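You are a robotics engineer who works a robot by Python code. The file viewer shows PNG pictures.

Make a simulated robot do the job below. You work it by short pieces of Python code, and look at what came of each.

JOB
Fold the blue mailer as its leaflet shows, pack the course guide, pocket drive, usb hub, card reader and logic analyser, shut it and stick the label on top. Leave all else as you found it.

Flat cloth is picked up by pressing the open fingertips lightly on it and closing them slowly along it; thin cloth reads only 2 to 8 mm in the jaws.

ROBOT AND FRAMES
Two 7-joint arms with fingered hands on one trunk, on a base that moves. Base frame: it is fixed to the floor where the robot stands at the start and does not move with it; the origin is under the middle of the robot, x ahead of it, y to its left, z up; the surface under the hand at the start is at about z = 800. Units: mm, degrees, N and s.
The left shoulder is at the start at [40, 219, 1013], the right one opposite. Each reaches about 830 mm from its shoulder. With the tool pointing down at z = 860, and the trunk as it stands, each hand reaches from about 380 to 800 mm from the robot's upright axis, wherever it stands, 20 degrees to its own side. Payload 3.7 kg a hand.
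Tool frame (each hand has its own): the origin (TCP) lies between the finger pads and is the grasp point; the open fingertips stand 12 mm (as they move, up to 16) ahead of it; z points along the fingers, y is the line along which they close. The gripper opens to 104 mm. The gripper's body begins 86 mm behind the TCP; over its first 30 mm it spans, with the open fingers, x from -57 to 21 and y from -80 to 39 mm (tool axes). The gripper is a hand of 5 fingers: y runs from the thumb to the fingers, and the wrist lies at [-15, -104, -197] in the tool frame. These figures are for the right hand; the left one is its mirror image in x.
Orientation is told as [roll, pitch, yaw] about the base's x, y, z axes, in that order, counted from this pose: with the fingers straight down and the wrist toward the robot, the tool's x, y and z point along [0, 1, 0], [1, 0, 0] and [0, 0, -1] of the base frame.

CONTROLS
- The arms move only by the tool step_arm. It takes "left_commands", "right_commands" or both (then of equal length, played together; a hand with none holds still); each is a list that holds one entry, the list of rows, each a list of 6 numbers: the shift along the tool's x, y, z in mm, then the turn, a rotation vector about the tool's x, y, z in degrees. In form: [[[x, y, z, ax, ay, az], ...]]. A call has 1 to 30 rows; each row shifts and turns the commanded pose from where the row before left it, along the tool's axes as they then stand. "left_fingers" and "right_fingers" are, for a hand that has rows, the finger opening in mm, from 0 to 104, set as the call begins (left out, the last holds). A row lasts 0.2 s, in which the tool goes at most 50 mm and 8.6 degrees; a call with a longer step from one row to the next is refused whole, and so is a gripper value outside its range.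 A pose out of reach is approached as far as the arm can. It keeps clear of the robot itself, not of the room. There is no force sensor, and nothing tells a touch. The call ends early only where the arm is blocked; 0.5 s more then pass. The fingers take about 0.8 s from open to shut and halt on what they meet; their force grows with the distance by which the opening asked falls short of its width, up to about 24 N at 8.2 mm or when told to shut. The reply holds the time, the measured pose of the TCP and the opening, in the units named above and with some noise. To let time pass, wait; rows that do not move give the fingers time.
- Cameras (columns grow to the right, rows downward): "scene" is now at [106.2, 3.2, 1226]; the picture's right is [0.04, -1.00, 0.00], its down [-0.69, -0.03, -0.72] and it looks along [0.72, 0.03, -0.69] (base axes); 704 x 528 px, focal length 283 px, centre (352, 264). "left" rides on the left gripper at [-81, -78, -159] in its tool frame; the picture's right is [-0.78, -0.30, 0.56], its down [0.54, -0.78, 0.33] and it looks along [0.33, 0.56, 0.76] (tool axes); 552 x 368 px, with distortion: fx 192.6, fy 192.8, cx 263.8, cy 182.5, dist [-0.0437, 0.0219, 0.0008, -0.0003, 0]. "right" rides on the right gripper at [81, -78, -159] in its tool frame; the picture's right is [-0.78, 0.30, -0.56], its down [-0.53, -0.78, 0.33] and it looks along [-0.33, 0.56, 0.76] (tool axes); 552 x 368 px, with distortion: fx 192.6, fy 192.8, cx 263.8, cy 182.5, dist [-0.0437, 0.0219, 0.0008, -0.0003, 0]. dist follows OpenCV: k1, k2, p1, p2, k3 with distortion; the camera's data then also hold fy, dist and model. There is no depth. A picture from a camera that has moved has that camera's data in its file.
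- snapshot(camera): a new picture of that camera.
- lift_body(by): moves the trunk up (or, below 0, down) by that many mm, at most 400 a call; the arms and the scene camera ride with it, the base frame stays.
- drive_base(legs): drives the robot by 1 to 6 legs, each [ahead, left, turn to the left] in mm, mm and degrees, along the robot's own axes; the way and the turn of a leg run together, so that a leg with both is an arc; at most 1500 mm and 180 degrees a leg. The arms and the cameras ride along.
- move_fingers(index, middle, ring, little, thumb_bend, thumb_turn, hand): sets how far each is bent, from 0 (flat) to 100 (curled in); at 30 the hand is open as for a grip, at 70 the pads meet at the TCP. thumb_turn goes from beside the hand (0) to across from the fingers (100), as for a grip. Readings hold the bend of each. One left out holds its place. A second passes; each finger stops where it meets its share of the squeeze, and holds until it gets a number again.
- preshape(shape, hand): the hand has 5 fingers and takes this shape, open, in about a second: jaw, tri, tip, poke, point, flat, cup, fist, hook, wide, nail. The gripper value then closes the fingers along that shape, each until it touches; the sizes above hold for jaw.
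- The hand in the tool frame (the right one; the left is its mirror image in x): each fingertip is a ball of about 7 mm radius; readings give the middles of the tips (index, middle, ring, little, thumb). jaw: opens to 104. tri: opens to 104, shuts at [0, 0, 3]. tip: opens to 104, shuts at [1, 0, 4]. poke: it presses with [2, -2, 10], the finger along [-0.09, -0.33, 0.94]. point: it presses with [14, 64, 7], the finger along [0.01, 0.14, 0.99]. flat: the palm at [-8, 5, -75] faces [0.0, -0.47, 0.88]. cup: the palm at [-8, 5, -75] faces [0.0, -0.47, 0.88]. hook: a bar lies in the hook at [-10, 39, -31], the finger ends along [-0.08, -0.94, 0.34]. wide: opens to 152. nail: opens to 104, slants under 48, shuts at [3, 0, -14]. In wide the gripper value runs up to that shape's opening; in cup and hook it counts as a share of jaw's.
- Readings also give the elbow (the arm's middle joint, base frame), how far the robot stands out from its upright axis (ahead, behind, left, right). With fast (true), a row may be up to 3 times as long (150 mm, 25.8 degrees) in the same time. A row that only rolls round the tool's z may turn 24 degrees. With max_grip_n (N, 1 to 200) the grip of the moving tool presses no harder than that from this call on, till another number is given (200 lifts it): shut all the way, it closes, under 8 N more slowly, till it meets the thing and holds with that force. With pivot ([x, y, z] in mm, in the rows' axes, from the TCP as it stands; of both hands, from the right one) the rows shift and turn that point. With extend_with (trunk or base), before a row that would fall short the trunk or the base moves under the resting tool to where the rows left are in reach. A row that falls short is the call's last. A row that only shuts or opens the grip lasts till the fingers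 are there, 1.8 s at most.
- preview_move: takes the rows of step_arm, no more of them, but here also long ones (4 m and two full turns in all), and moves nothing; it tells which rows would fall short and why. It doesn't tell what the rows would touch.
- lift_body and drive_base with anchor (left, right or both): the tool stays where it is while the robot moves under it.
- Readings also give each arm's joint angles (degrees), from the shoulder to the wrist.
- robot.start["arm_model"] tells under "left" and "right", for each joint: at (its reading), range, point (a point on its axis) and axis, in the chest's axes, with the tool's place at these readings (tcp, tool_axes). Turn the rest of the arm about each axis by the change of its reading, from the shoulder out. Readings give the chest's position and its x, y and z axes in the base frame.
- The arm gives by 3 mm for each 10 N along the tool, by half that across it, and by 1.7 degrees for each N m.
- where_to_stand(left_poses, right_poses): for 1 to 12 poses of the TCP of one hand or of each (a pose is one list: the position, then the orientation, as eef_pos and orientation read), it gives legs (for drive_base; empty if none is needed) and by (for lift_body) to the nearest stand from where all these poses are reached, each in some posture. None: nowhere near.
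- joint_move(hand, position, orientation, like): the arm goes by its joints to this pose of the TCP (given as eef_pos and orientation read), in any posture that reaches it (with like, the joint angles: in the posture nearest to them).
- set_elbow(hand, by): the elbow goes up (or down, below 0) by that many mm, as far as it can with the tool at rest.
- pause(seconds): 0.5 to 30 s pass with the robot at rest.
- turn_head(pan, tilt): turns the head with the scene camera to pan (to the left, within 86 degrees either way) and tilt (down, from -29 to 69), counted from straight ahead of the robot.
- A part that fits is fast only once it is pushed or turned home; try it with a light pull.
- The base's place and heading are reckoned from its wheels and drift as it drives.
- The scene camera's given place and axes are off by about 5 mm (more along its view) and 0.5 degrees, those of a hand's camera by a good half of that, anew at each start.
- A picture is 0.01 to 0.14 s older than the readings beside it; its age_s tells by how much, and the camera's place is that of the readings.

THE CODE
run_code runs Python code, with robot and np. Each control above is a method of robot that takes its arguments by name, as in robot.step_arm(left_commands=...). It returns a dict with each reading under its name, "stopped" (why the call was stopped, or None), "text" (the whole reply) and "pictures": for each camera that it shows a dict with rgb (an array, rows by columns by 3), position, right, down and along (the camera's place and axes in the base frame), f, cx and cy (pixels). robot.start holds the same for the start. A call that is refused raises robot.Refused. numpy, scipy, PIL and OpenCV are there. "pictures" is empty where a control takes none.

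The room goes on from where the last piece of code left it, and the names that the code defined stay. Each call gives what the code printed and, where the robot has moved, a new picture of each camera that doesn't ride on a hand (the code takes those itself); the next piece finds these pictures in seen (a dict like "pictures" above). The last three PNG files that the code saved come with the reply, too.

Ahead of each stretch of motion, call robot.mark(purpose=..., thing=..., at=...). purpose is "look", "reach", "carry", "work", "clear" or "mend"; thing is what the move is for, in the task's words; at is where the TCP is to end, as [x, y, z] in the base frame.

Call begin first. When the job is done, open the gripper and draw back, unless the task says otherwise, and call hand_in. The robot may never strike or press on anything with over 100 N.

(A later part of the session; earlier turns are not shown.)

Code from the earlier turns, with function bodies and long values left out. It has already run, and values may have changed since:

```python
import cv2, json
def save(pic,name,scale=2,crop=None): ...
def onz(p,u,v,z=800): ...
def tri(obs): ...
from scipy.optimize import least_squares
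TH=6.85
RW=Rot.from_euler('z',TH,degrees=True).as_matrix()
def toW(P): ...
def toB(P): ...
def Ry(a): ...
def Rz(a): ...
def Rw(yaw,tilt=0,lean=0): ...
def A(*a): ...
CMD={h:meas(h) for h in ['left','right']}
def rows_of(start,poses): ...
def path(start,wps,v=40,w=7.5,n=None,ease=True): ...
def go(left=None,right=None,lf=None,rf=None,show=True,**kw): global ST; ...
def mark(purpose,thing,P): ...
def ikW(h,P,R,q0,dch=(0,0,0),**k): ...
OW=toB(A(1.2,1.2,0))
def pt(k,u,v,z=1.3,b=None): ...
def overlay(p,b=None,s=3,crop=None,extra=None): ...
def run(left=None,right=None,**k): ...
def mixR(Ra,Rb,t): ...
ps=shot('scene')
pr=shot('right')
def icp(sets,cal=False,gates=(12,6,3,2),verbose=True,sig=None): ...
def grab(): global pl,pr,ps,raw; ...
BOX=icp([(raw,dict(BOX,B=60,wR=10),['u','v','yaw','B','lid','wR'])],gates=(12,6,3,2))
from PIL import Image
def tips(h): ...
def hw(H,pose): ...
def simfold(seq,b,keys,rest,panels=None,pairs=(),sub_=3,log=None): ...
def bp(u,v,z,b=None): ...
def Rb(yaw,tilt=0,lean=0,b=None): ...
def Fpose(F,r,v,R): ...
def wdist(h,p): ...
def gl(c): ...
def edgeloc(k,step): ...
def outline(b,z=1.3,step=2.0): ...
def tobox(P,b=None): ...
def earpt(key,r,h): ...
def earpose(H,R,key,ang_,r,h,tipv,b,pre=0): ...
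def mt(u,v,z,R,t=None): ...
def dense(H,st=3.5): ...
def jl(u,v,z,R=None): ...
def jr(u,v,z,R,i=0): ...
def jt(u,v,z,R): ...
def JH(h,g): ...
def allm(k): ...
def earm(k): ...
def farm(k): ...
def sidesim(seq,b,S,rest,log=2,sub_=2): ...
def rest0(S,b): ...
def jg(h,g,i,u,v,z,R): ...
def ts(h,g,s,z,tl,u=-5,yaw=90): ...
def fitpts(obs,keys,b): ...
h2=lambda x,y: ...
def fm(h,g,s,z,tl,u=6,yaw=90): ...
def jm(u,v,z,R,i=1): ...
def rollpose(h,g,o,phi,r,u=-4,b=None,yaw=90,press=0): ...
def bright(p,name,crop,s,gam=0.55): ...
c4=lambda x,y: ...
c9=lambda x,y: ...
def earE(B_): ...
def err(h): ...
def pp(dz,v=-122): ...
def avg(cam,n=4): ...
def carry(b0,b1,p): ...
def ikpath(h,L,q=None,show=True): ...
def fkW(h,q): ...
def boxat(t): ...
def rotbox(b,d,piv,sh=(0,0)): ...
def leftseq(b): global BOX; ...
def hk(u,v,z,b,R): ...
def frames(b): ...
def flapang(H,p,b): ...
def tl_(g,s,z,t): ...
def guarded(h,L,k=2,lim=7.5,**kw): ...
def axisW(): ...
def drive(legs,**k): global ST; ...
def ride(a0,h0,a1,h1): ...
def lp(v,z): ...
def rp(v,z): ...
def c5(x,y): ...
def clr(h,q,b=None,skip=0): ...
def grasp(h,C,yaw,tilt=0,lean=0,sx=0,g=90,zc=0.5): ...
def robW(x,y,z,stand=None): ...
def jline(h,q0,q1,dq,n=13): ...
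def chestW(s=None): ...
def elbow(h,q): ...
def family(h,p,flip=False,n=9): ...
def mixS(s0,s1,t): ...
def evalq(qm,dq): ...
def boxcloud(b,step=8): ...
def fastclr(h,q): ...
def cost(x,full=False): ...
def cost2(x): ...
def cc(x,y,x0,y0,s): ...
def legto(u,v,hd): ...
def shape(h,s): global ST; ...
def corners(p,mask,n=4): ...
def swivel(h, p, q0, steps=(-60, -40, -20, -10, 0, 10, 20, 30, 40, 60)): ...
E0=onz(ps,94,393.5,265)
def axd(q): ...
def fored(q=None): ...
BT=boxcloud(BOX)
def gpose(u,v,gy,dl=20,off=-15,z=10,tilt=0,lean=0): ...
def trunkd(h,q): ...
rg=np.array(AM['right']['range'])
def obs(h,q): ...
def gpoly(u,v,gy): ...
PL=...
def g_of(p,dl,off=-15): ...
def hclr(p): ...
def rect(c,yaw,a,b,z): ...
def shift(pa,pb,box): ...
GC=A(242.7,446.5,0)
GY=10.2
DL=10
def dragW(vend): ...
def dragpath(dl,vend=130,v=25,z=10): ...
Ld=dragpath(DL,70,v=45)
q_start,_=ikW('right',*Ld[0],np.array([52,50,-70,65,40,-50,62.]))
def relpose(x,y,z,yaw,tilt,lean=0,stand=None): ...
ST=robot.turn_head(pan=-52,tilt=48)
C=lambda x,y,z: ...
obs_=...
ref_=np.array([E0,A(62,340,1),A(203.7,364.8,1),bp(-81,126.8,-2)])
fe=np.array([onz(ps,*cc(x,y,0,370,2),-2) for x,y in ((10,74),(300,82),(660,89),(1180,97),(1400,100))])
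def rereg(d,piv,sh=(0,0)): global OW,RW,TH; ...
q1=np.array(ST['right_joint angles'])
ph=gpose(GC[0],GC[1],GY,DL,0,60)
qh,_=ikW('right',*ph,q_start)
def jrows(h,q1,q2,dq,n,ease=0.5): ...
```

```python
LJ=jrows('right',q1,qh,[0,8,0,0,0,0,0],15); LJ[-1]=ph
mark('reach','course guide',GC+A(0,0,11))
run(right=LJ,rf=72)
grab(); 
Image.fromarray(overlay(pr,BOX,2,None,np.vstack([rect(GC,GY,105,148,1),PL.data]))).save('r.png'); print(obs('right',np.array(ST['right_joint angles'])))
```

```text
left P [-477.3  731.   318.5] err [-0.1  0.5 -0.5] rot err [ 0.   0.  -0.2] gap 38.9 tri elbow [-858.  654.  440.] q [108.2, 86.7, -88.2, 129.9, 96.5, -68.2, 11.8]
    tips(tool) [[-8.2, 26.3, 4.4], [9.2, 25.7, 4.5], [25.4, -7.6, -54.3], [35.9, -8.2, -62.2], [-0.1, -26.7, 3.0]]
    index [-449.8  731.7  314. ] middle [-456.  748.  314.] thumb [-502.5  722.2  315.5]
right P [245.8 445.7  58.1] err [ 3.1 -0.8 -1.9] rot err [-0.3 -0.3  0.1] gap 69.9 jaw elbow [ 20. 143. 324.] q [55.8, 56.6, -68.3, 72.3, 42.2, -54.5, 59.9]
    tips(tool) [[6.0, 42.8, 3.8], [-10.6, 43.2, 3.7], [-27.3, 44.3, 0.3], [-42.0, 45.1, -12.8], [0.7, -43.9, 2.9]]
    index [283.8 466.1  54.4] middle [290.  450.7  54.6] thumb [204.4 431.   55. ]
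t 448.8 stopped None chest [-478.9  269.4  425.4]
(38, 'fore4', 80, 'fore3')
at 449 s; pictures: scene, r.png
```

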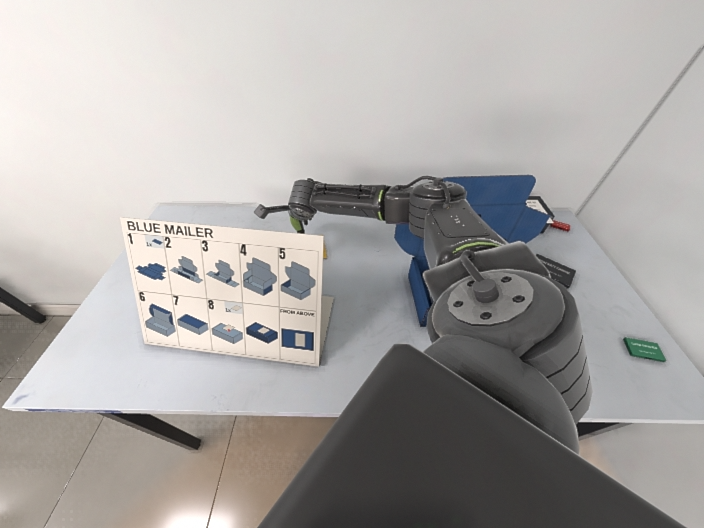

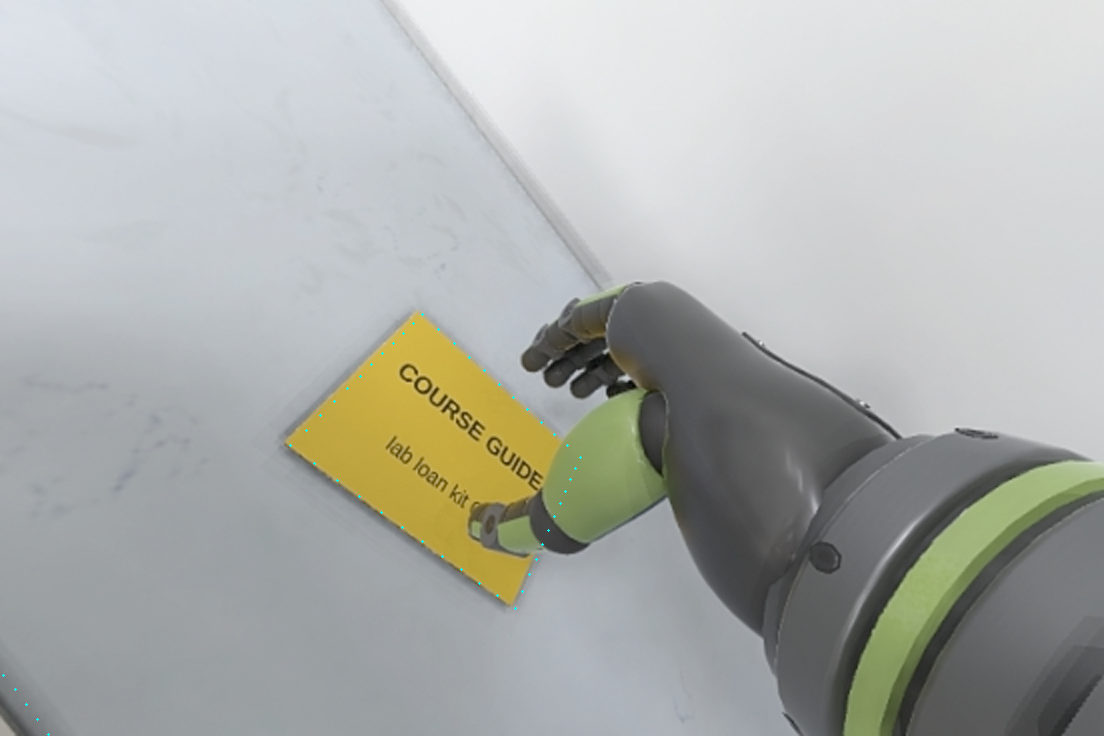

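```python
def guidefit(p,g0,z=1,show=True):
    im=p['rgb'].astype(float); y=(im[...,0]+im[...,1])/2-im[...,2]; s=im.sum(2)/3
    m=((y>0.55*s)&(im[...,0]>im[...,1]*1.05)&(im[...,0]>70)).astype(np.uint8)
    m=cv2.morphologyEx(m,cv2.MORPH_CLOSE,np.ones((3,3),np.uint8))
    cs,_=cv2.findContours(m,cv2.RETR_EXTERNAL,cv2.CHAIN_APPROX_NONE); c=max(cs,key=cv2.contourArea)[:,0].astype(float)
    X=np.array([onz(p,u,v,z)[:2] for u,v in c])
    def rs(x):
        d=(X-x[:2])@Rz(x[2])[:2,:2]; e=np.maximum(np.abs(d[:,0])-52.2,np.abs(d[:,1])-73.7)
        return np.where(e>0,e,-np.sqrt(np.log1p(e*e/2.)))
    x=np.array(g0,float)
    for i in range(2): x=least_squares(rs,x).x
    if show: print('guide',np.round(x,1),'inliers',int((np.abs(rs(x))<0.9).sum()),'of',len(X))
    return x
g=guidefit(pr,(242,447,10)); GC=A(g[0],g[1],0); GY=g[2]
p0=gpose(GC[0],GC[1],GY,DL,0,10.5,tilt=1)
mark('reach','course guide',p0[0])
run(right=path(CMD['right'],[(p0[0]+A(0,0,10),p0[1]),(*p0,6)],v=22))
mark('work','course guide',A(225,365,10))
p1=gpose(228,385,8.5,DL,0,10.5,tilt=1)
run(right=path(CMD['right'],[p1],v=18))
grab(); save(pr,'r.png',2); guidefit(pr,(228,385,8))
```

```text
guide [241.4 449.5  10.3] inliers 279 of 379
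left P [-477.9  730.5  319.9] err [-0.8  0.1  0.9] rot err [ 0.   0.  -0.2] gap 38.9 tri elbow [-858.  654.  440.] q [108.2, 86.6, -88.3, 129.9, 96.5, -68.2, 11.8]
    tips(tool) [[-8.2, 26.3, 4.4], [9.2, 25.7, 4.5], [25.4, -7.6, -54.3], [35.9, -8.2, -62.2], [-0.1, -26.7, 3.0]]
    index [-450.4  731.3  315.4] middle [-456.6  747.6  315.4] thumb [-503.2  721.8  316.9]
right P [243.5 448.8  15.4] err [ 2.1 -0.7  4.9] rot err [0.  0.2 0.2] gap 69.9 jaw elbow [ 12. 154. 304.] q [52.0, 52.7, -68.4, 66.4, 38.8, -48.9, 61.9]
    tips(tool) [[6.0, 42.8, 3.8], [-10.6, 43.2, 3.7], [-27.3, 44.3, 0.3], [-42.0, 45.1, -12.8], [-0.4, -45.0, 3.0]]
    index [281.5 469.4  12.2] middle [287.7 454.   12.3] thumb [201.5 432.7  11.8]
t 450.1 stopped None chest [-480.1  268.4  426. ]
left P [-477.6  730.5  319.9] err [-0.5  0.1  0.9] rot err [ 0.   0.  -0.2] gap 38.9 tri elbow [-858.  654.  440.] q [108.2, 86.6, -88.3, 129.8, 96.5, -68.2, 11.8]
    tips(tool) [[-8.2, 26.3, 4.4], [9.2, 25.7, 4.5], [25.4, -7.6, -54.3], [35.9, -8.2, -62.2], [-0.1, -26.7, 3.0]]
    index [-450.1  731.3  315.4] middle [-456.3  747.6  315.4] thumb [-502.9  721.7  316.9]
right P [230.3 387.1  14.2] err [2.3 2.1 3.7] rot err [ 0.1  0.1 -0.2] gap 73.7 jaw elbow [  9.  94. 320.] q [45.4, 63.4, -67.0, 79.2, 36.4, -49.0, 69.5]
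    tips(tool) [[6.0, 42.8, 3.8], [-10.8, 44.2, 4.6], [-27.3, 44.3, 0.3], [-42.0, 45.1, -12.8], [-2.5, -45.8, 2.3]]
    index [269.1 406.2  11.1] middle [275.7 390.7  10.3] thumb [187.6 370.4  11.2]
t 451.5 stopped None chest [-479.7  268.2  425.9]
guide [228.  396.8  11.9] inliers 230 of 354
at 451 s; pictures: scene, r.png
```

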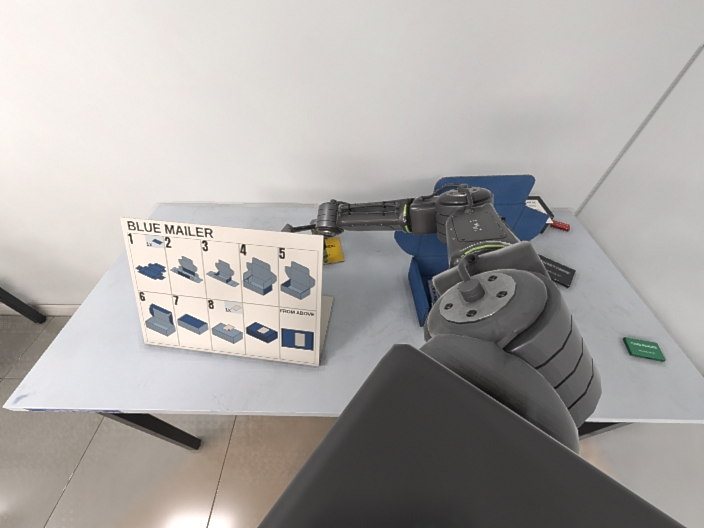

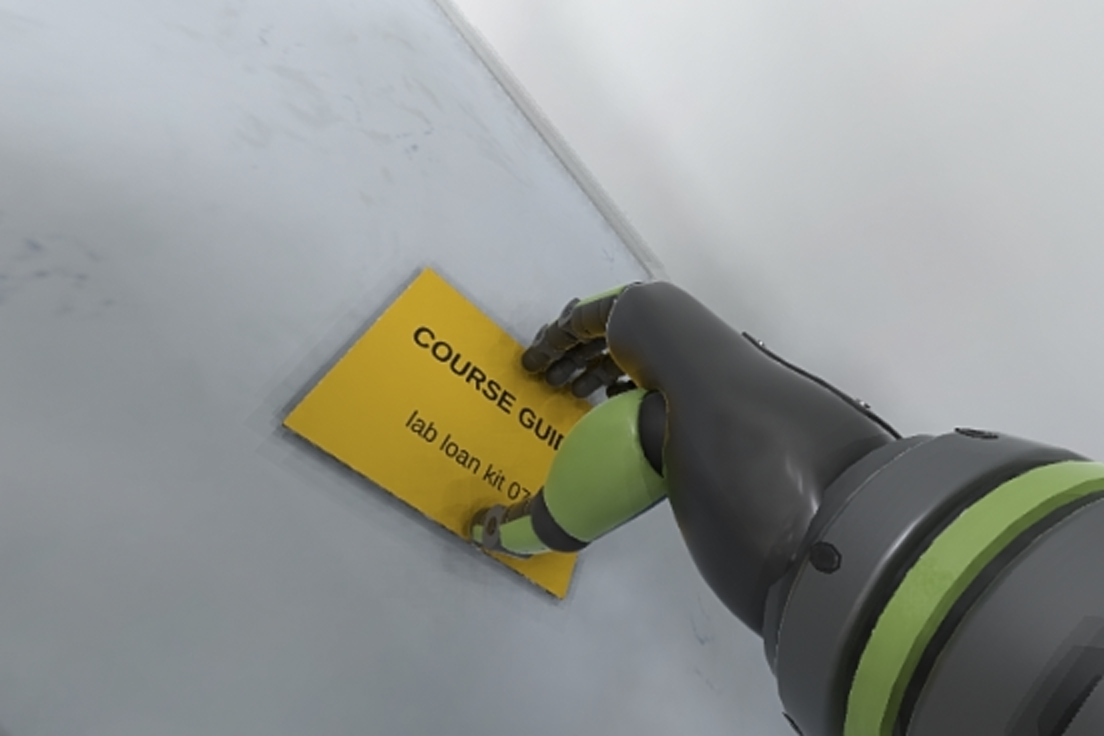

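```python
g=guidefit(pr,(228,396,11))
def relg(g,p=None):
    p=p or CMD['right']; hy=np.degrees(np.arctan2(p[1][1,1],p[1][0,1]))
    d=Rz(-g[2])@(A(p[0][0],p[0][1],0)-A(g[0],g[1],0)); return d[0],d[1],hy-g[2]
def hp(w,rel,z=11.5,tilt=1): return A(w[0],w[1],z)+Rz(w[2])@A(rel[0],rel[1],0),Rw(w[2]+rel[2],tilt)
rel=relg(g); print(np.round(rel,1))
L=path(CMD['right'],[hp((205,350,8),rel),hp((170,304,6),rel)],v=22)
Q=ikpath('right',L,show=False); print([obs('right',q) for q in Q])
run(right=L)
grab(); save(pr,'r.png',2); g=guidefit(pr,(170,304,6)); print(np.round(relg(g),1))
```

```text
guide [228.  396.8  11.9] inliers 230 of 354
[ -2.5 -11.5   6.6]
[(55, 'fore5', 42, 'fore4'), (52, 'cam', 40, 'fore4'), (49, 'cam', 41, 'fore4'), (48, 'cam', 40, 'fore5'), (50, 'cam', 40, 'fore5'), (55, 'cam', 44, 'wr0'), (58, 'cam', 41, 'wr0')]
left P [-476.6  729.9  318.2] err [ 0.5 -0.6 -0.8] rot err [ 0.   0.  -0.2] gap 38.9 tri elbow [-858.  654.  440.] q [108.2, 86.6, -88.3, 129.8, 96.5, -68.2, 11.8]
    tips(tool) [[-8.2, 26.3, 4.4], [9.2, 25.7, 4.5], [25.4, -7.6, -54.3], [35.9, -8.2, -62.2], [-0.1, -26.7, 3.0]]
    index [-449.1  730.6  313.7] middle [-455.3  746.9  313.7] thumb [-501.9  721.1  315.2]
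right P [169.8 289.6  12.1] err [ 1.  -2.7  0.6] rot err [-0.  -0.3  0.1] gap 72.3 jaw elbow [ -9.  16. 368.] q [31.4, 79.7, -66.7, 101.2, 25.6, -50.3, 92.6]
    tips(tool) [[6.1, 41.8, 4.2], [-11.0, 42.3, 4.0], [-27.3, 44.3, 0.3], [-42.0, 45.1, -12.8], [-0.6, -44.3, 3.2]]
    index [209.3 304.8   8.8] middle [213.6 288.3   9.1] thumb [126.8 279.3   7.9]
t 453.3 stopped None chest [-478.5  269.7  426.4]
guide [226.2 393.6  11.7] inliers 362 of 364
[-76.8 -87.6   0.9]
at 453 s; pictures: scene, r.png
```

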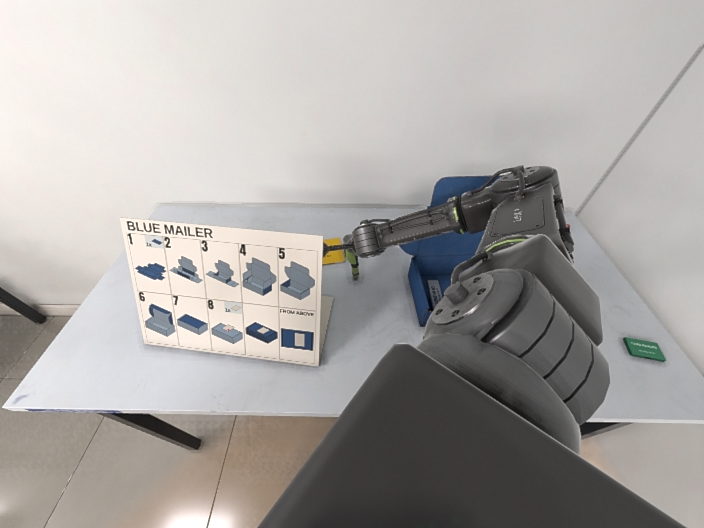

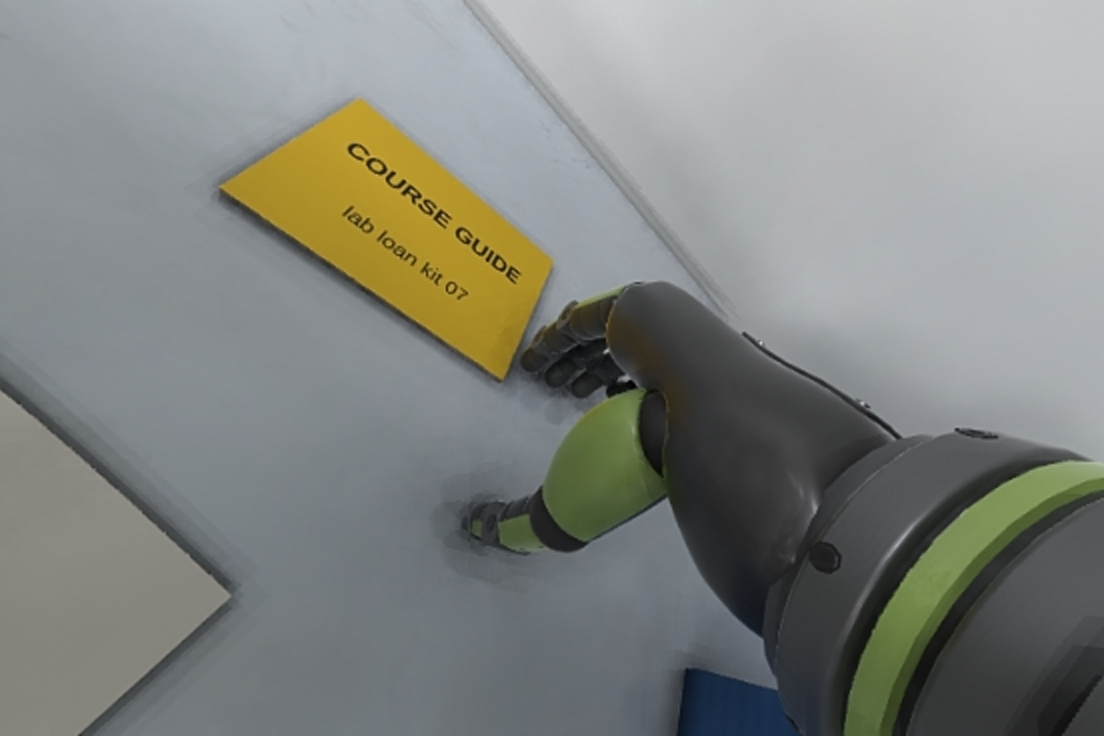

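```python
g=guidefit(pr,(226,393,11.7))
p0=hp(g,(0,0,0),z=32,tilt=0.5)
L=path(CMD['right'],[(CMD['right'][0]+A(6,10,16),CMD['right'][1]),p0],v=30)
Q=ikpath('right',L,show=False); print([obs('right',q) for q in Q])
mark('mend','course guide',A(g[0],g[1],10))
run(right=L,rf=104)
shape('right','wide')
go(right=path(CMD['right'],[hp(g,(0,0,0),z=18,tilt=0.5)],v=8),rf=118)
grab(); Image.fromarray(overlay(pr,BOX,2,None,tips('right')*A(1,1,0)+A(0,0,1))).save('r.png'); g=guidefit(pr,g)
print(np.round((tips('right')-A(g[0],g[1],0))@Rz(g[2]),1))
```

```text
guide [226.2 393.6  11.7] inliers 362 of 364
[(55, 'fore6', 45, 'wr0'), (46, 'fore6', 51, 'fore5'), (40, 'fore6', 53, 'fore5'), (39, 'fore6', 54, 'fore4'), (38, 'fore5', 58, 'fore4'), (38, 'fore5', 60, 'fore3')]
left P [-477.1  729.7  318.3] err [ 0.1 -0.7 -0.7] rot err [ 0.   0.  -0.2] gap 38.9 tri elbow [-858.  654.  440.] q [108.2, 86.7, -88.2, 130.0, 96.5, -68.2, 11.8]
    tips(tool) [[-8.2, 26.3, 4.4], [9.2, 25.7, 4.5], [25.4, -7.6, -54.3], [35.9, -8.2, -62.2], [-0.1, -26.7, 3.0]]
    index [-449.5  730.5  313.8] middle [-455.7  746.8  313.8] thumb [-502.3  720.9  315.3]
right P [228.6 391.8  31.9] err [ 2.4 -1.8 -0.1] rot err [-0.2 -0.   0. ] gap 97.8 jaw elbow [ 12. 101. 322.] q [46.9, 62.3, -65.4, 81.0, 35.4, -57.4, 74.4]
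    tips(tool) [[6.0, 54.9, 3.6], [-11.8, 59.0, 3.9], [-28.7, 59.8, 0.4], [-42.2, 54.8, -18.0], [-0.3, -58.9, 1.8]]
    index [281.1 408.8  28.8] middle [288.8 392.2  28.6] thumb [171.  379.5  29.6]
t 455.1 stopped None chest [-477.4  268.9  426.1]
left P [-476.8  730.1  318.1] err [ 0.4 -0.3 -0.9] rot err [ 0.   0.  -0.2] gap 38.9 tri elbow [-858.  654.  440.] q [108.2, 86.7, -88.3, 129.9, 96.5, -68.2, 11.8]
    tips(tool) [[-8.2, 26.3, 4.4], [9.2, 25.7, 4.5], [25.4, -7.6, -54.3], [35.9, -8.2, -62.2], [-0.1, -26.7, 3.0]]
    index [-449.3  730.9  313.6] middle [-455.5  747.1  313.6] thumb [-502.   721.3  315.1]
right P [226.6 392.2  16.9] err [ 0.4 -1.3 -1.1] rot err [-0.2 -0.   0. ] gap 122.4 wide elbow [ 11. 103. 314.] q [45.6, 61.2, -65.6, 79.5, 34.0, -55.8, 75.4]
    tips(tool) [[6.1, 64.0, -1.0], [-10.4, 65.6, -0.7], [-27.2, 66.7, -4.7], [-43.3, 64.9, -23.9], [0.7, -69.2, -3.8]]
    index [288.  411.3  18.4] middle [292.9 395.4  18.2] thumb [158.7 378.8  20.1]
t 457.2 stopped None chest [-477.3  269.1  426.1]
guide [228.1 393.8  12. ] inliers 264 of 351
[[ 62.3   4.7  18.4]
 [ 63.7 -11.9  18.2]
 [ 64.8 -28.7  22.3]
 [ 62.7 -44.7  41.5]
 [-71.   -0.2  20.1]]
at 457 s; pictures: scene, r.png
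```

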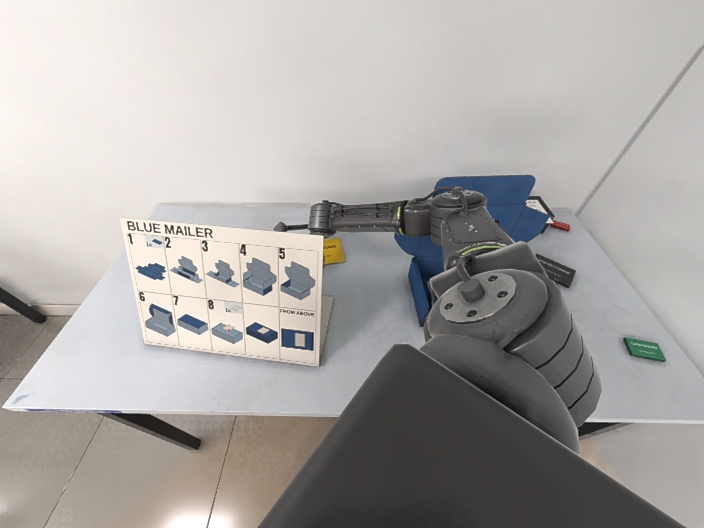

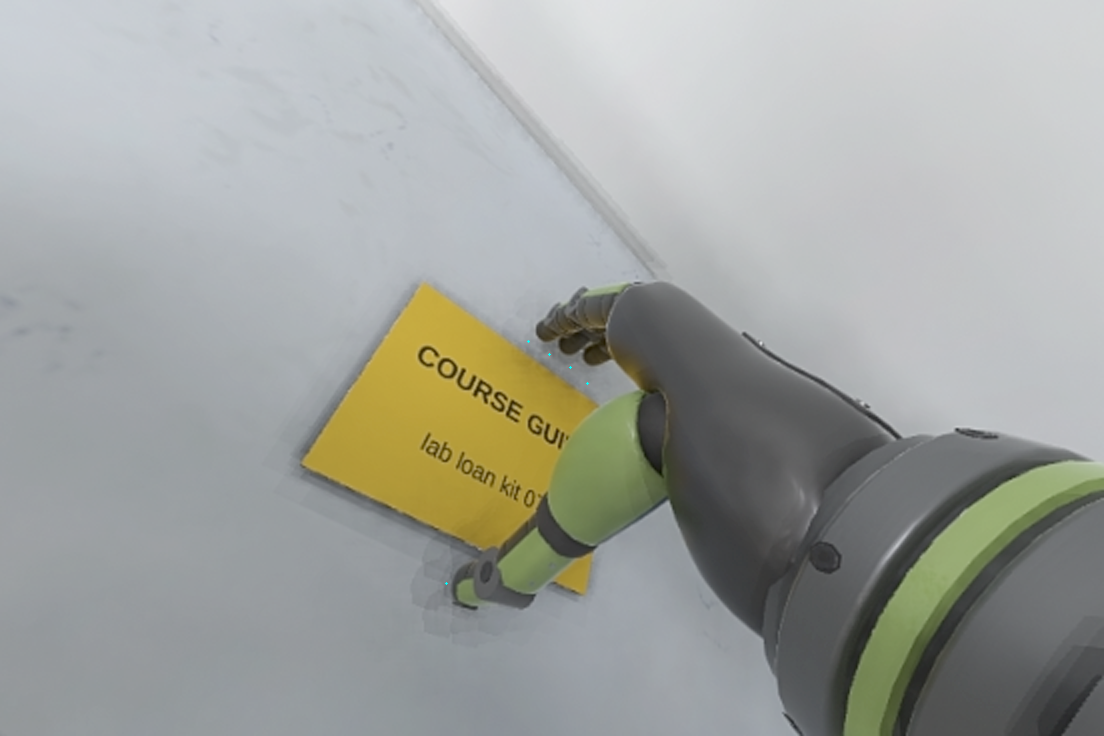

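```python
g=A(227.2,394.3,11.9); ZD=7.0
p0=hp(g,(0.5,0,0),z=ZD,tilt=1)
go(right=[(p0[0]+A(0,0,4),p0[1]),p0],show=False)
go(right=[p0],rf=100)
mark('work','course guide',A(195,340,8))
L=path(CMD['right'],[hp((197,343,10),(0.5,0,0),z=ZD)],v=16)
run(right=L)
grab(); save(pr,'r.png',2); g=guidefit(pr,(197,343,10),z=3); print(np.round(relg(g),1))
```

```text
left P [-477.7  731.2  317.9] err [-0.6  0.8 -1.1] rot err [ 0.   0.  -0.2] gap 38.9 tri elbow [-858.  654.  440.] q [108.2, 86.6, -88.3, 129.9, 96.5, -68.2, 11.8]
    tips(tool) [[-8.2, 26.3, 4.4], [9.2, 25.7, 4.5], [25.4, -7.6, -54.3], [35.9, -8.2, -62.2], [-0.1, -26.7, 3.0]]
    index [-450.2  732.   313.4] middle [-456.4  748.3  313.4] thumb [-503.   722.5  314.9]
right P [228.3 393.2  10.4] err [ 0.6 -1.2  3.4] rot err [-0.3 -0.1 -0.2] gap 99.0 wide elbow [  7. 108. 310.] q [45.0, 60.1, -65.7, 78.0, 32.7, -54.8, 76.0]
    tips(tool) [[6.3, 57.4, 3.5], [-11.4, 58.9, 2.7], [-27.4, 57.2, -0.3], [-43.9, 53.1, -16.8], [-0.1, -56.1, 3.1]]
    index [283.2 411.1   7.9] middle [288.3 394.    8.8] thumb [173.4 381.7   6.3]
t 458.9 stopped None chest [-479.5  268.9  426.6]
left P [-477.4  731.5  317.9] err [-0.2  1.1 -1.1] rot err [ 0.   0.  -0.2] gap 38.9 tri elbow [-860.  652.  440.] q [108.3, 86.5, -88.2, 129.7, 96.6, -68.4, 11.8]
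    tips(tool) [[-8.2, 26.3, 4.4], [9.2, 25.7, 4.5], [25.4, -7.6, -54.3], [35.9, -8.2, -62.2], [-0.1, -26.7, 3.0]]
    index [-449.9  732.3  313.4] middle [-456.1  748.5  313.4] thumb [-502.6  722.7  314.9]
right P [198.9 343.6  11.5] err [1.4 0.5 4.5] rot err [ 0.2 -0.9  0.4] gap 98.6 wide elbow [  0.  60. 336.] q [40.2, 70.1, -68.0, 91.3, 29.1, -54.8, 86.7]
    tips(tool) [[5.7, 55.8, 3.7], [-11.4, 58.9, 2.7], [-26.4, 57.8, 0.3], [-43.1, 56.7, -18.5], [-0.4, -57.5, 2.0]]
    index [252.9 359.4   9.7] middle [259.  343.1  10.8] thumb [142.6 332.8   7.6]
t 460.4 stopped None chest [-479.6  267.9  425.1]
guide [207.6 351.1   5. ] inliers 189 of 328
[-10.8  -7.1   5. ]
at 460 s; pictures: scene, r.png
```

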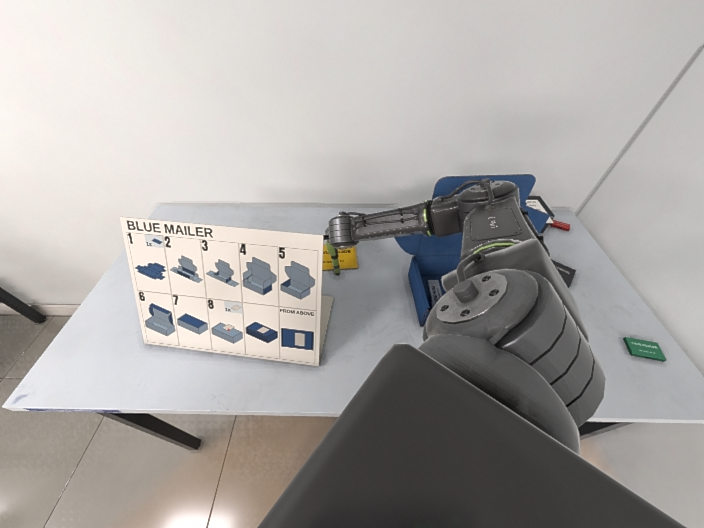

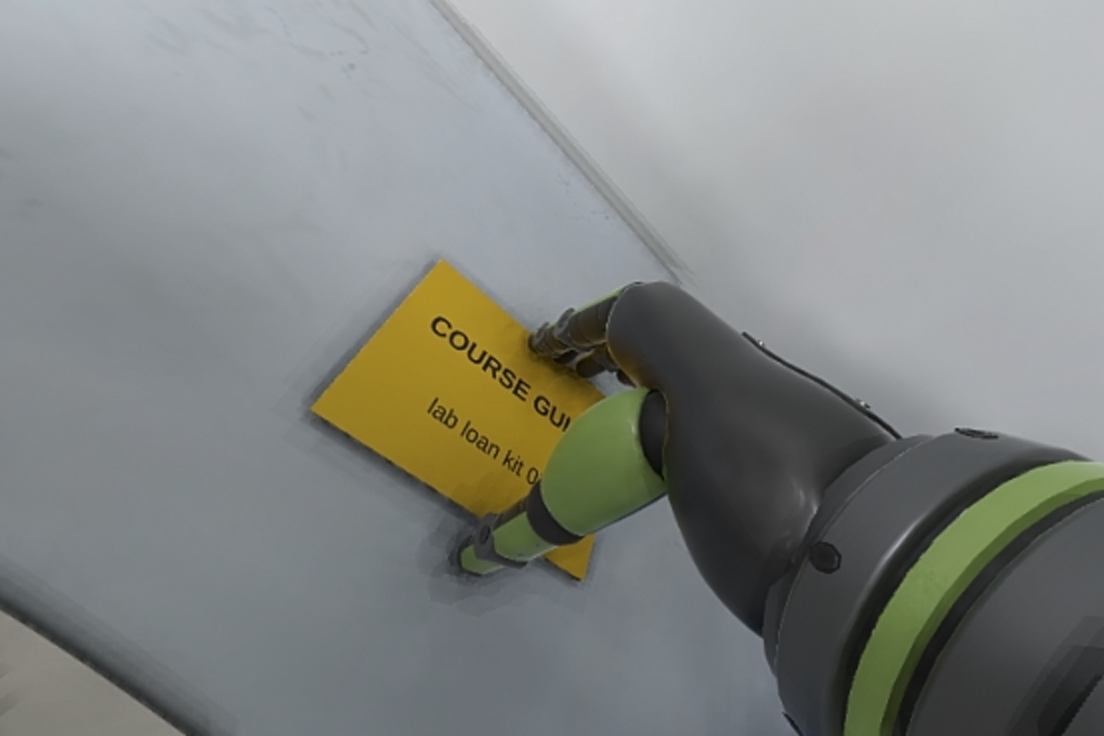

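```python
def hp(w,rel,z=7,tilt=-1.2,lean=3): return A(w[0],w[1],z)+Rz(w[2])@A(rel[0],rel[1],0),Rw(w[2]+rel[2],tilt,lean)
print(g)
rel=(1.5,3,0)
pu=hp(g,(3,3,0),z=14); p0=hp(g,rel,z=6.5)
mark('mend','course guide',p0[0])
go(right=[(CMD['right'][0]+A(2,1,7),CMD['right'][1]),pu,(p0[0]+A(1,0,2),p0[1])],rf=113,show=False)
go(right=[p0],rf=103)
grab(); save(pr,'r.png',2); g=guidefit(pr,g,z=3); print(np.round((tips('right')-A(g[0],g[1],0))@Rz(g[2]),1))
```

```text
[207.62 351.11   4.99]
left P [-477.9  731.4  318.5] err [-0.8  0.9 -0.5] rot err [ 0.   0.  -0.2] gap 38.9 tri elbow [-860.  652.  440.] q [108.3, 86.5, -88.2, 129.7, 96.6, -68.4, 11.8]
    tips(tool) [[-8.2, 26.3, 4.4], [9.2, 25.7, 4.5], [25.4, -7.6, -54.3], [35.9, -8.2, -62.2], [-0.1, -26.7, 3.0]]
    index [-450.4  732.1  314. ] middle [-456.6  748.4  314. ] thumb [-503.2  722.6  315.5]
right P [212.  354.4  10.9] err [3.2 0.2 4.4] rot err [ 0.1 -0.4 -0. ] gap 108.1 wide elbow [  5.  71. 327.] q [41.5, 67.4, -66.2, 86.2, 33.9, -55.4, 86.6]
    tips(tool) [[6.0, 52.5, 4.5], [-11.3, 61.8, 2.1], [-27.2, 57.0, 0.0], [-42.7, 56.6, -19.2], [0.6, -60.4, 0.6]]
    index [263.7 365.3   6. ] middle [274.5 348.8   7.3] thumb [151.8 349.8  11.2]
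t 462.3 stopped None chest [-479.3  268.7  424.6]
guide [208.9 350.5   5.3] inliers 256 of 346
[[ 55.9   9.7   6. ]
 [ 65.1  -7.7   7.3]
 [ 60.4 -23.7   8.6]
 [ 60.1 -40.3  27. ]
 [-56.9   4.6  11.2]]
at 462 s; pictures: scene, r.png
```

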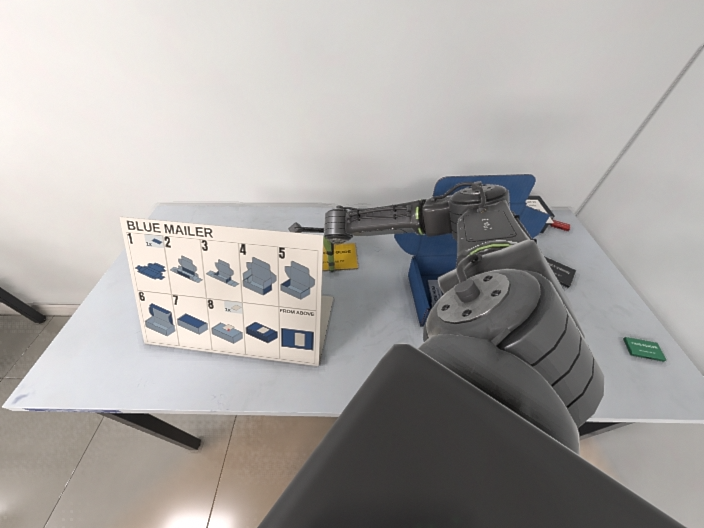

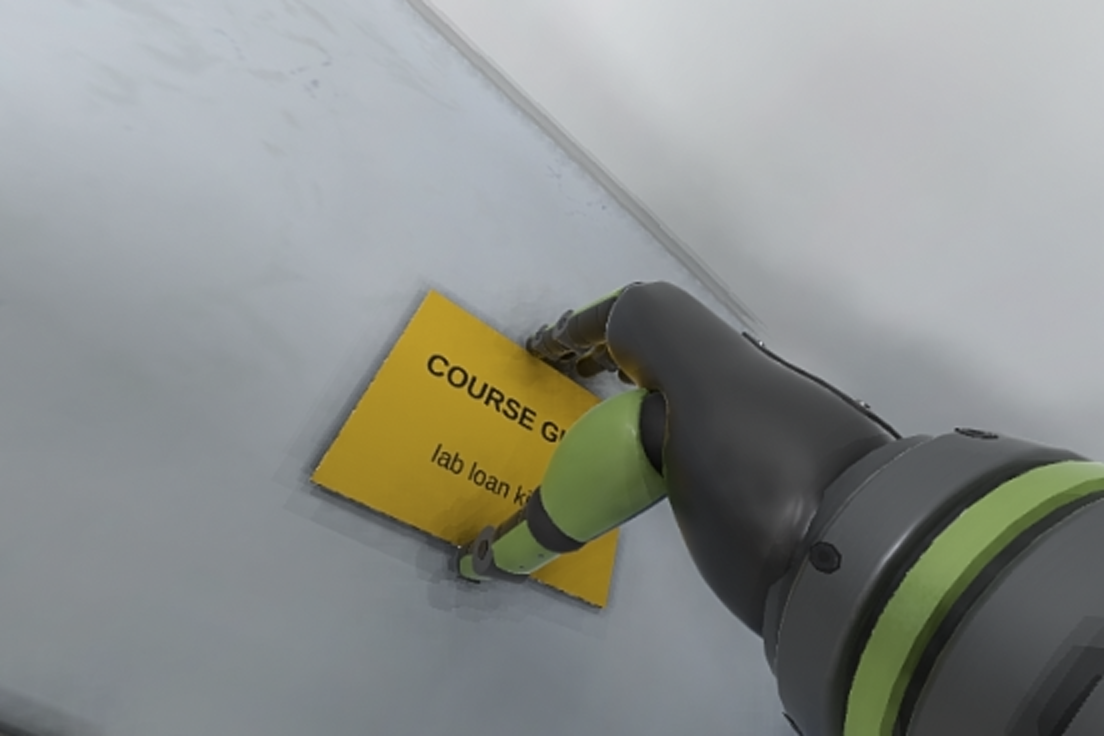

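```python
mark('work','course guide',A(165,295,8))
L=path(CMD['right'],[hp((200,339,6),rel,z=6.5,tilt=-0.2),hp((170,298,7),rel,z=6.5,tilt=-0.2)],v=15)
Q=ikpath('right',L,show=False); print([obs('right',q) for q in Q])
run(right=L)
grab(); save(pr,'r.png',2); g=guidefit(pr,(172,305,7),z=3); print(np.round((tips('right')-A(g[0],g[1],0))@Rz(g[2]),1))
```

```text
[(54, 'fore5', 43, 'fore4'), (52, 'fore6', 44, 'fore4'), (51, 'cam', 45, 'fore5'), (51, 'cam', 44, 'fore5'), (53, 'cam', 45, 'fore5'), (55, 'cam', 46, 'wr0')]
left P [-477.4  731.2  318.9] err [-0.3  0.8 -0.1] rot err [ 0.   0.  -0.2] gap 38.9 tri elbow [-860.  652.  440.] q [108.3, 86.5, -88.2, 129.7, 96.6, -68.4, 11.8]
    tips(tool) [[-8.2, 26.3, 4.4], [9.2, 25.7, 4.5], [25.4, -7.6, -54.3], [35.9, -8.2, -62.2], [-0.1, -26.7, 3.0]]
    index [-449.9  732.   314.4] middle [-456.1  748.2  314.4] thumb [-502.7  722.4  315.9]
right P [173.5 301.5  12.4] err [2.4 0.4 5.9] rot err [ 0.1 -0.3 -0.4] gap 88.9 wide elbow [ -6.  27. 360.] q [33.6, 77.6, -66.7, 99.1, 28.6, -52.4, 96.0]
    tips(tool) [[6.9, 49.0, 3.1], [-10.4, 53.8, 4.2], [-26.7, 46.7, -0.2], [-43.1, 46.6, -13.6], [1.8, -57.0, 2.3]]
    index [221.4 314.2   9.8] middle [228.2 297.7   7.7] thumb [116.7 296.8  10.1]
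t 464.0 stopped None chest [-479.7  268.7  425.4]
guide [171.3 301.3   5.9] inliers 238 of 349
[[ 51.2   7.7   9.8]
 [ 56.2  -9.4   7.7]
 [ 49.3 -26.   11.2]
 [ 49.5 -43.2  23.7]
 [-54.8   1.1  10.1]]
at 464 s; pictures: scene, r.png
```

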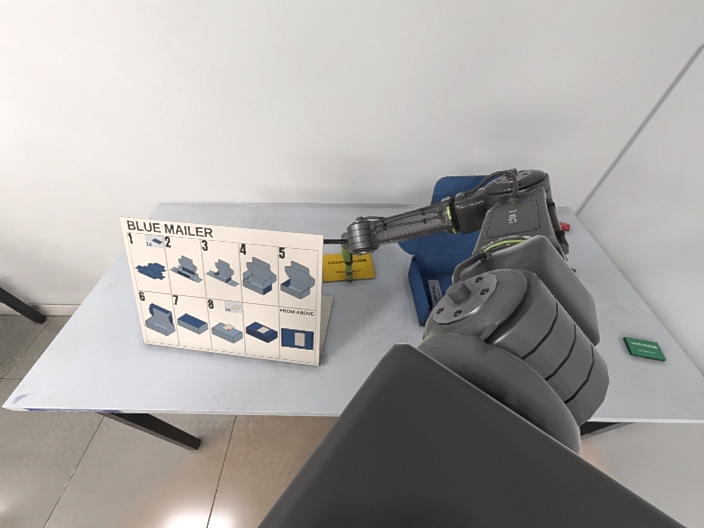

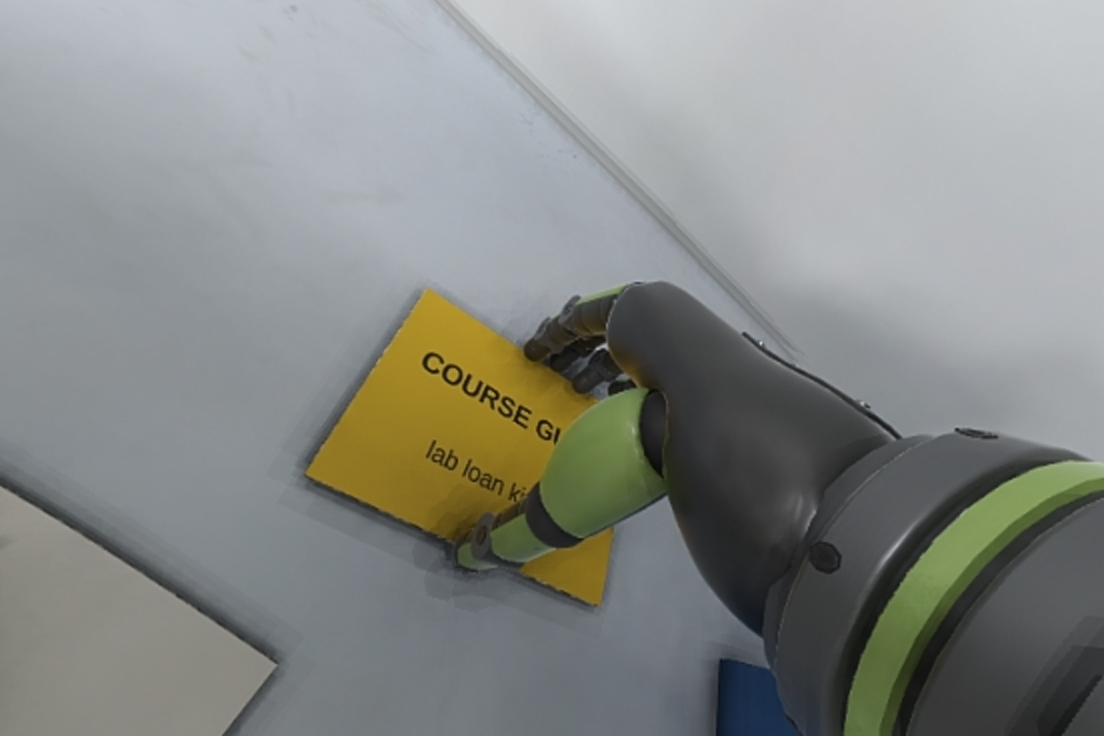

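```python
rel=relg(g); print(np.round(rel,1))
mark('work','course guide',A(95,240,8))
L=path(CMD['right'],[hp((135,256,5),rel,z=7,tilt=-0.2),hp((100,240,5),rel,z=7,tilt=-0.2)],v=16)
Q=ikpath('right',L,show=False); print([obs('right',q) for q in Q])
run(right=L)
grab(); save(pr,'r.png',2); g=guidefit(pr,(100,240,5),z=3); print(np.round((tips('right')-A(g[0],g[1],0))@Rz(g[2]),1))
```

```text
[-0.2 -0.1  1.2]
[(59, 'cam', 42, 'wr0'), (67, 'thumb', 35, 'palm2'), (61, 'cam', 29, 'palm2'), (55, 'cam', 28, 'palm2'), (50, 'cam', 29, 'palm'), (45, 'cam', 30, 'palm'), (40, 'cam', 30, 'lk'), (38, 'cam', 31, 'lk')]
left P [-477.3  730.8  319.1] err [-0.1  0.3  0.1] rot err [ 0.   0.  -0.2] gap 38.9 tri elbow [-860.  652.  440.] q [108.3, 86.5, -88.2, 129.7, 96.6, -68.4, 11.8]
    tips(tool) [[-8.2, 26.3, 4.4], [9.2, 25.7, 4.5], [25.4, -7.6, -54.3], [35.9, -8.2, -62.2], [-0.1, -26.7, 3.0]]
    index [-449.8  731.5  314.6] middle [-456.   747.8  314.6] thumb [-502.5  722.   316.1]
right P [102.3 240.5  11.6] err [2.5 0.6 4.6] rot err [ 0.3 -0.7 -0. ] gap 92.5 wide elbow [-19. -11. 407.] q [23.4, 89.1, -70.8, 116.4, 14.6, -53.1, 116.4]
    tips(tool) [[5.9, 49.9, 3.9], [-10.3, 55.2, 3.6], [-27.1, 55.4, 0.1], [-43.1, 46.6, -13.6], [-0.1, -57.4, 3.1]]
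    index [151.3 251.9   8.5] middle [158.3 236.4   7.9] thumb [ 45.3 234.4   8. ]
t 466.0 stopped None chest [-479.5  268.3  425.4]
guide [102.4 242.1   4.5] inliers 221 of 343
[[ 49.5   6.    8.5]
 [ 55.3 -10.    7.9]
 [ 55.9 -27.   10.5]
 [ 47.6 -44.   23.2]
 [-57.5  -3.2   8. ]]
at 466 s; pictures: scene, r.png
```

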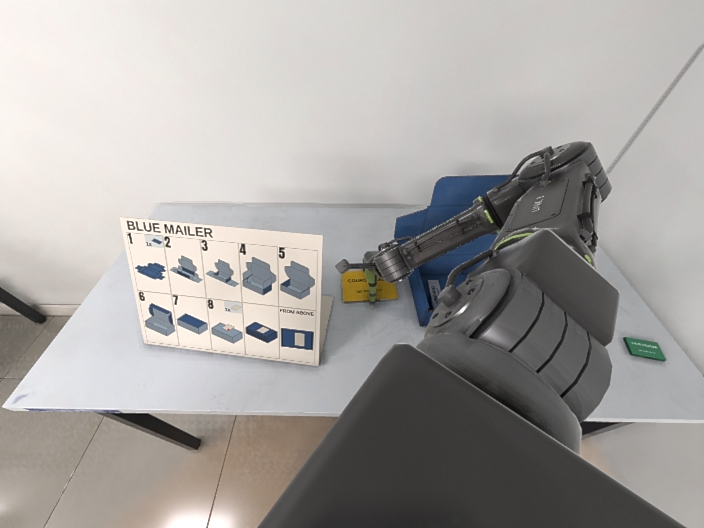

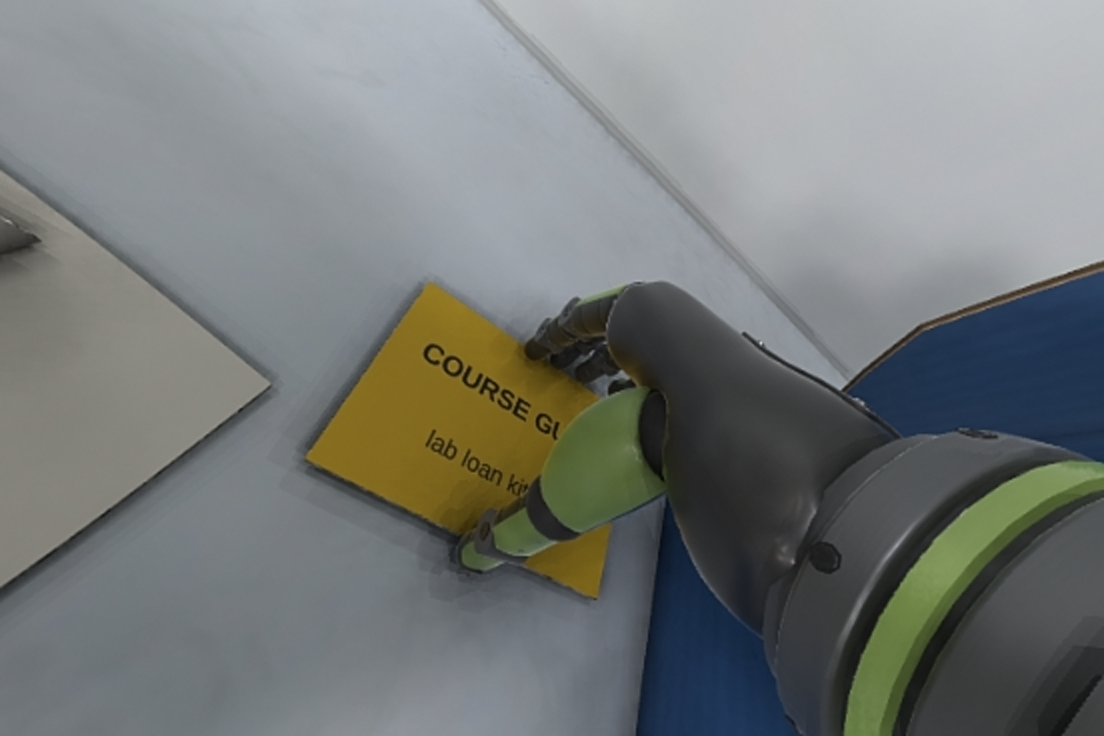

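```python
rel=relg(g); print(np.round(rel,1))
W_=[(50,232,9),(-10,228,19),(-70,212,38)]
L=path(CMD['right'],[hp(w,rel,z=7,tilt=-0.2) for w in W_],v=19)
Q=ikpath('right',L,show=False); print([obs('right',q) for q in Q]); print(np.round(Q[-1]))
print([(round(PL.query(gpoly(*w))[0].min()),round(BT.query(gpoly(*w))[0].min())) for w in W_])
Lr=path(L[-1],[hp(w,rel,z=7,tilt=-0.2) for w in [(-150,150,66),(-215,70,90)]],v=25)
Qr=ikpath('right',Lr,Q[-1]); 
if min(obs('right',q)[0] for q in Q)>18:
    mark('work','course guide',L[-1][0])
    run(right=L)
    grab(); save(pr,'r.png',2); g=guidefit(pr,W_[-1],z=3); print(np.round((tips('right')-A(g[0],g[1],0))@Rz(g[2]),1))
```

```text
[-2.7 -2.   1.7]
[(36, 'cam', 33, 'lk'), (36, 'cam', 41, 'lk'), (39, 'cam', 49, 'lk'), (47, 'cam', 49, 'lk'), (59, 'cam', 49, 'palm2'), (73, 'cam', 47, 'palm2'), (84, 'index', 48, 'palm2'), (85, 'index', 47, 'palm'), (87, 'index', 46, 'palm'), (91, 'index', 48, 'palm'), (94, 'index', 49, 'palm')]
[  9.  95. -86. 135. -30. -51. 125.]
[(31, 27), (30, 23), (53, 27)]
   [-81. 203.   7.] [  8.  96. -87. 135. -35. -50. 126.] 0.0 dq 5
   [-99. 190.   7.] [  6.  97. -90. 135. -44. -48. 127.] 0.0 dq 9
   [-117.  176.    7.] [  4.  98. -92. 135. -53. -46. 129.] 0.0 dq 9
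   [-134.  161.    7.] [  2.  98. -95. 134. -62. -45. 130.] 0.0 dq 9
   [-150.  146.    7.] [  0.  99. -97. 133. -70. -44. 131.] 0.0 dq 9
   [-165.  130.    7.] [ -2.  99. -99. 132. -78. -44. 132.] 0.0 dq 8
   [-180.  113.    7.] [  -4.   99. -101.  130.  -85.  -44.  133.] 0.0 dq 7
   [-194.   95.    7.] [  -5.   99. -103.  129.  -91.  -45.  133.] 0.0 dq 7
   [-207.   77.    7.] [  -7.   99. -104.  127.  -97.  -45.  133.] 0.0 dq 6
   [-213.   67.    7.] [  -8.   98. -105.  126. -100.  -45.  133.] 0.3 dq 3
left P [-477.7  730.7  319.1] err [-0.5  0.3  0.1] rot err [ 0.   0.  -0.2] gap 38.9 tri elbow [-860.  652.  440.] q [108.3, 86.5, -88.2, 129.7, 96.6, -68.4, 11.8]
    tips(tool) [[-8.2, 26.3, 4.4], [9.2, 25.7, 4.5], [25.4, -7.6, -54.3], [35.9, -8.2, -62.2], [-0.1, -26.7, 3.0]]
    index [-450.2  731.5  314.6] middle [-456.4  747.8  314.6] thumb [-502.9  722.   316.1]
right P [-69.3 210.1  10.6] err [1.7 1.4 3.6] rot err [ 0.1 -1.1 -0.1] gap 92.5 wide elbow [-27. -28. 438.] q [8.4, 95.5, -85.2, 136.4, -30.8, -52.1, 125.2]
    tips(tool) [[5.9, 49.9, 3.9], [-11.0, 56.4, 3.6], [-27.1, 55.4, 0.1], [-43.1, 46.6, -13.6], [0.3, -55.8, 3.7]]
    index [-34.6 246.6   7.6] middle [-18.9 237.7   7.2] thumb [-112.6  175.     6.2]
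t 468.6 stopped None chest [-480.   268.1  425.5]
guide [-69.4 210.3  37.6] inliers 212 of 342
[[ 49.7   7.6   7.6]
 [ 56.7  -9.    7.2]
 [ 56.3 -25.4  10. ]
 [ 47.9 -42.1  23. ]
 [-55.8  -1.6   6.2]]
at 469 s; pictures: scene, r.png
```

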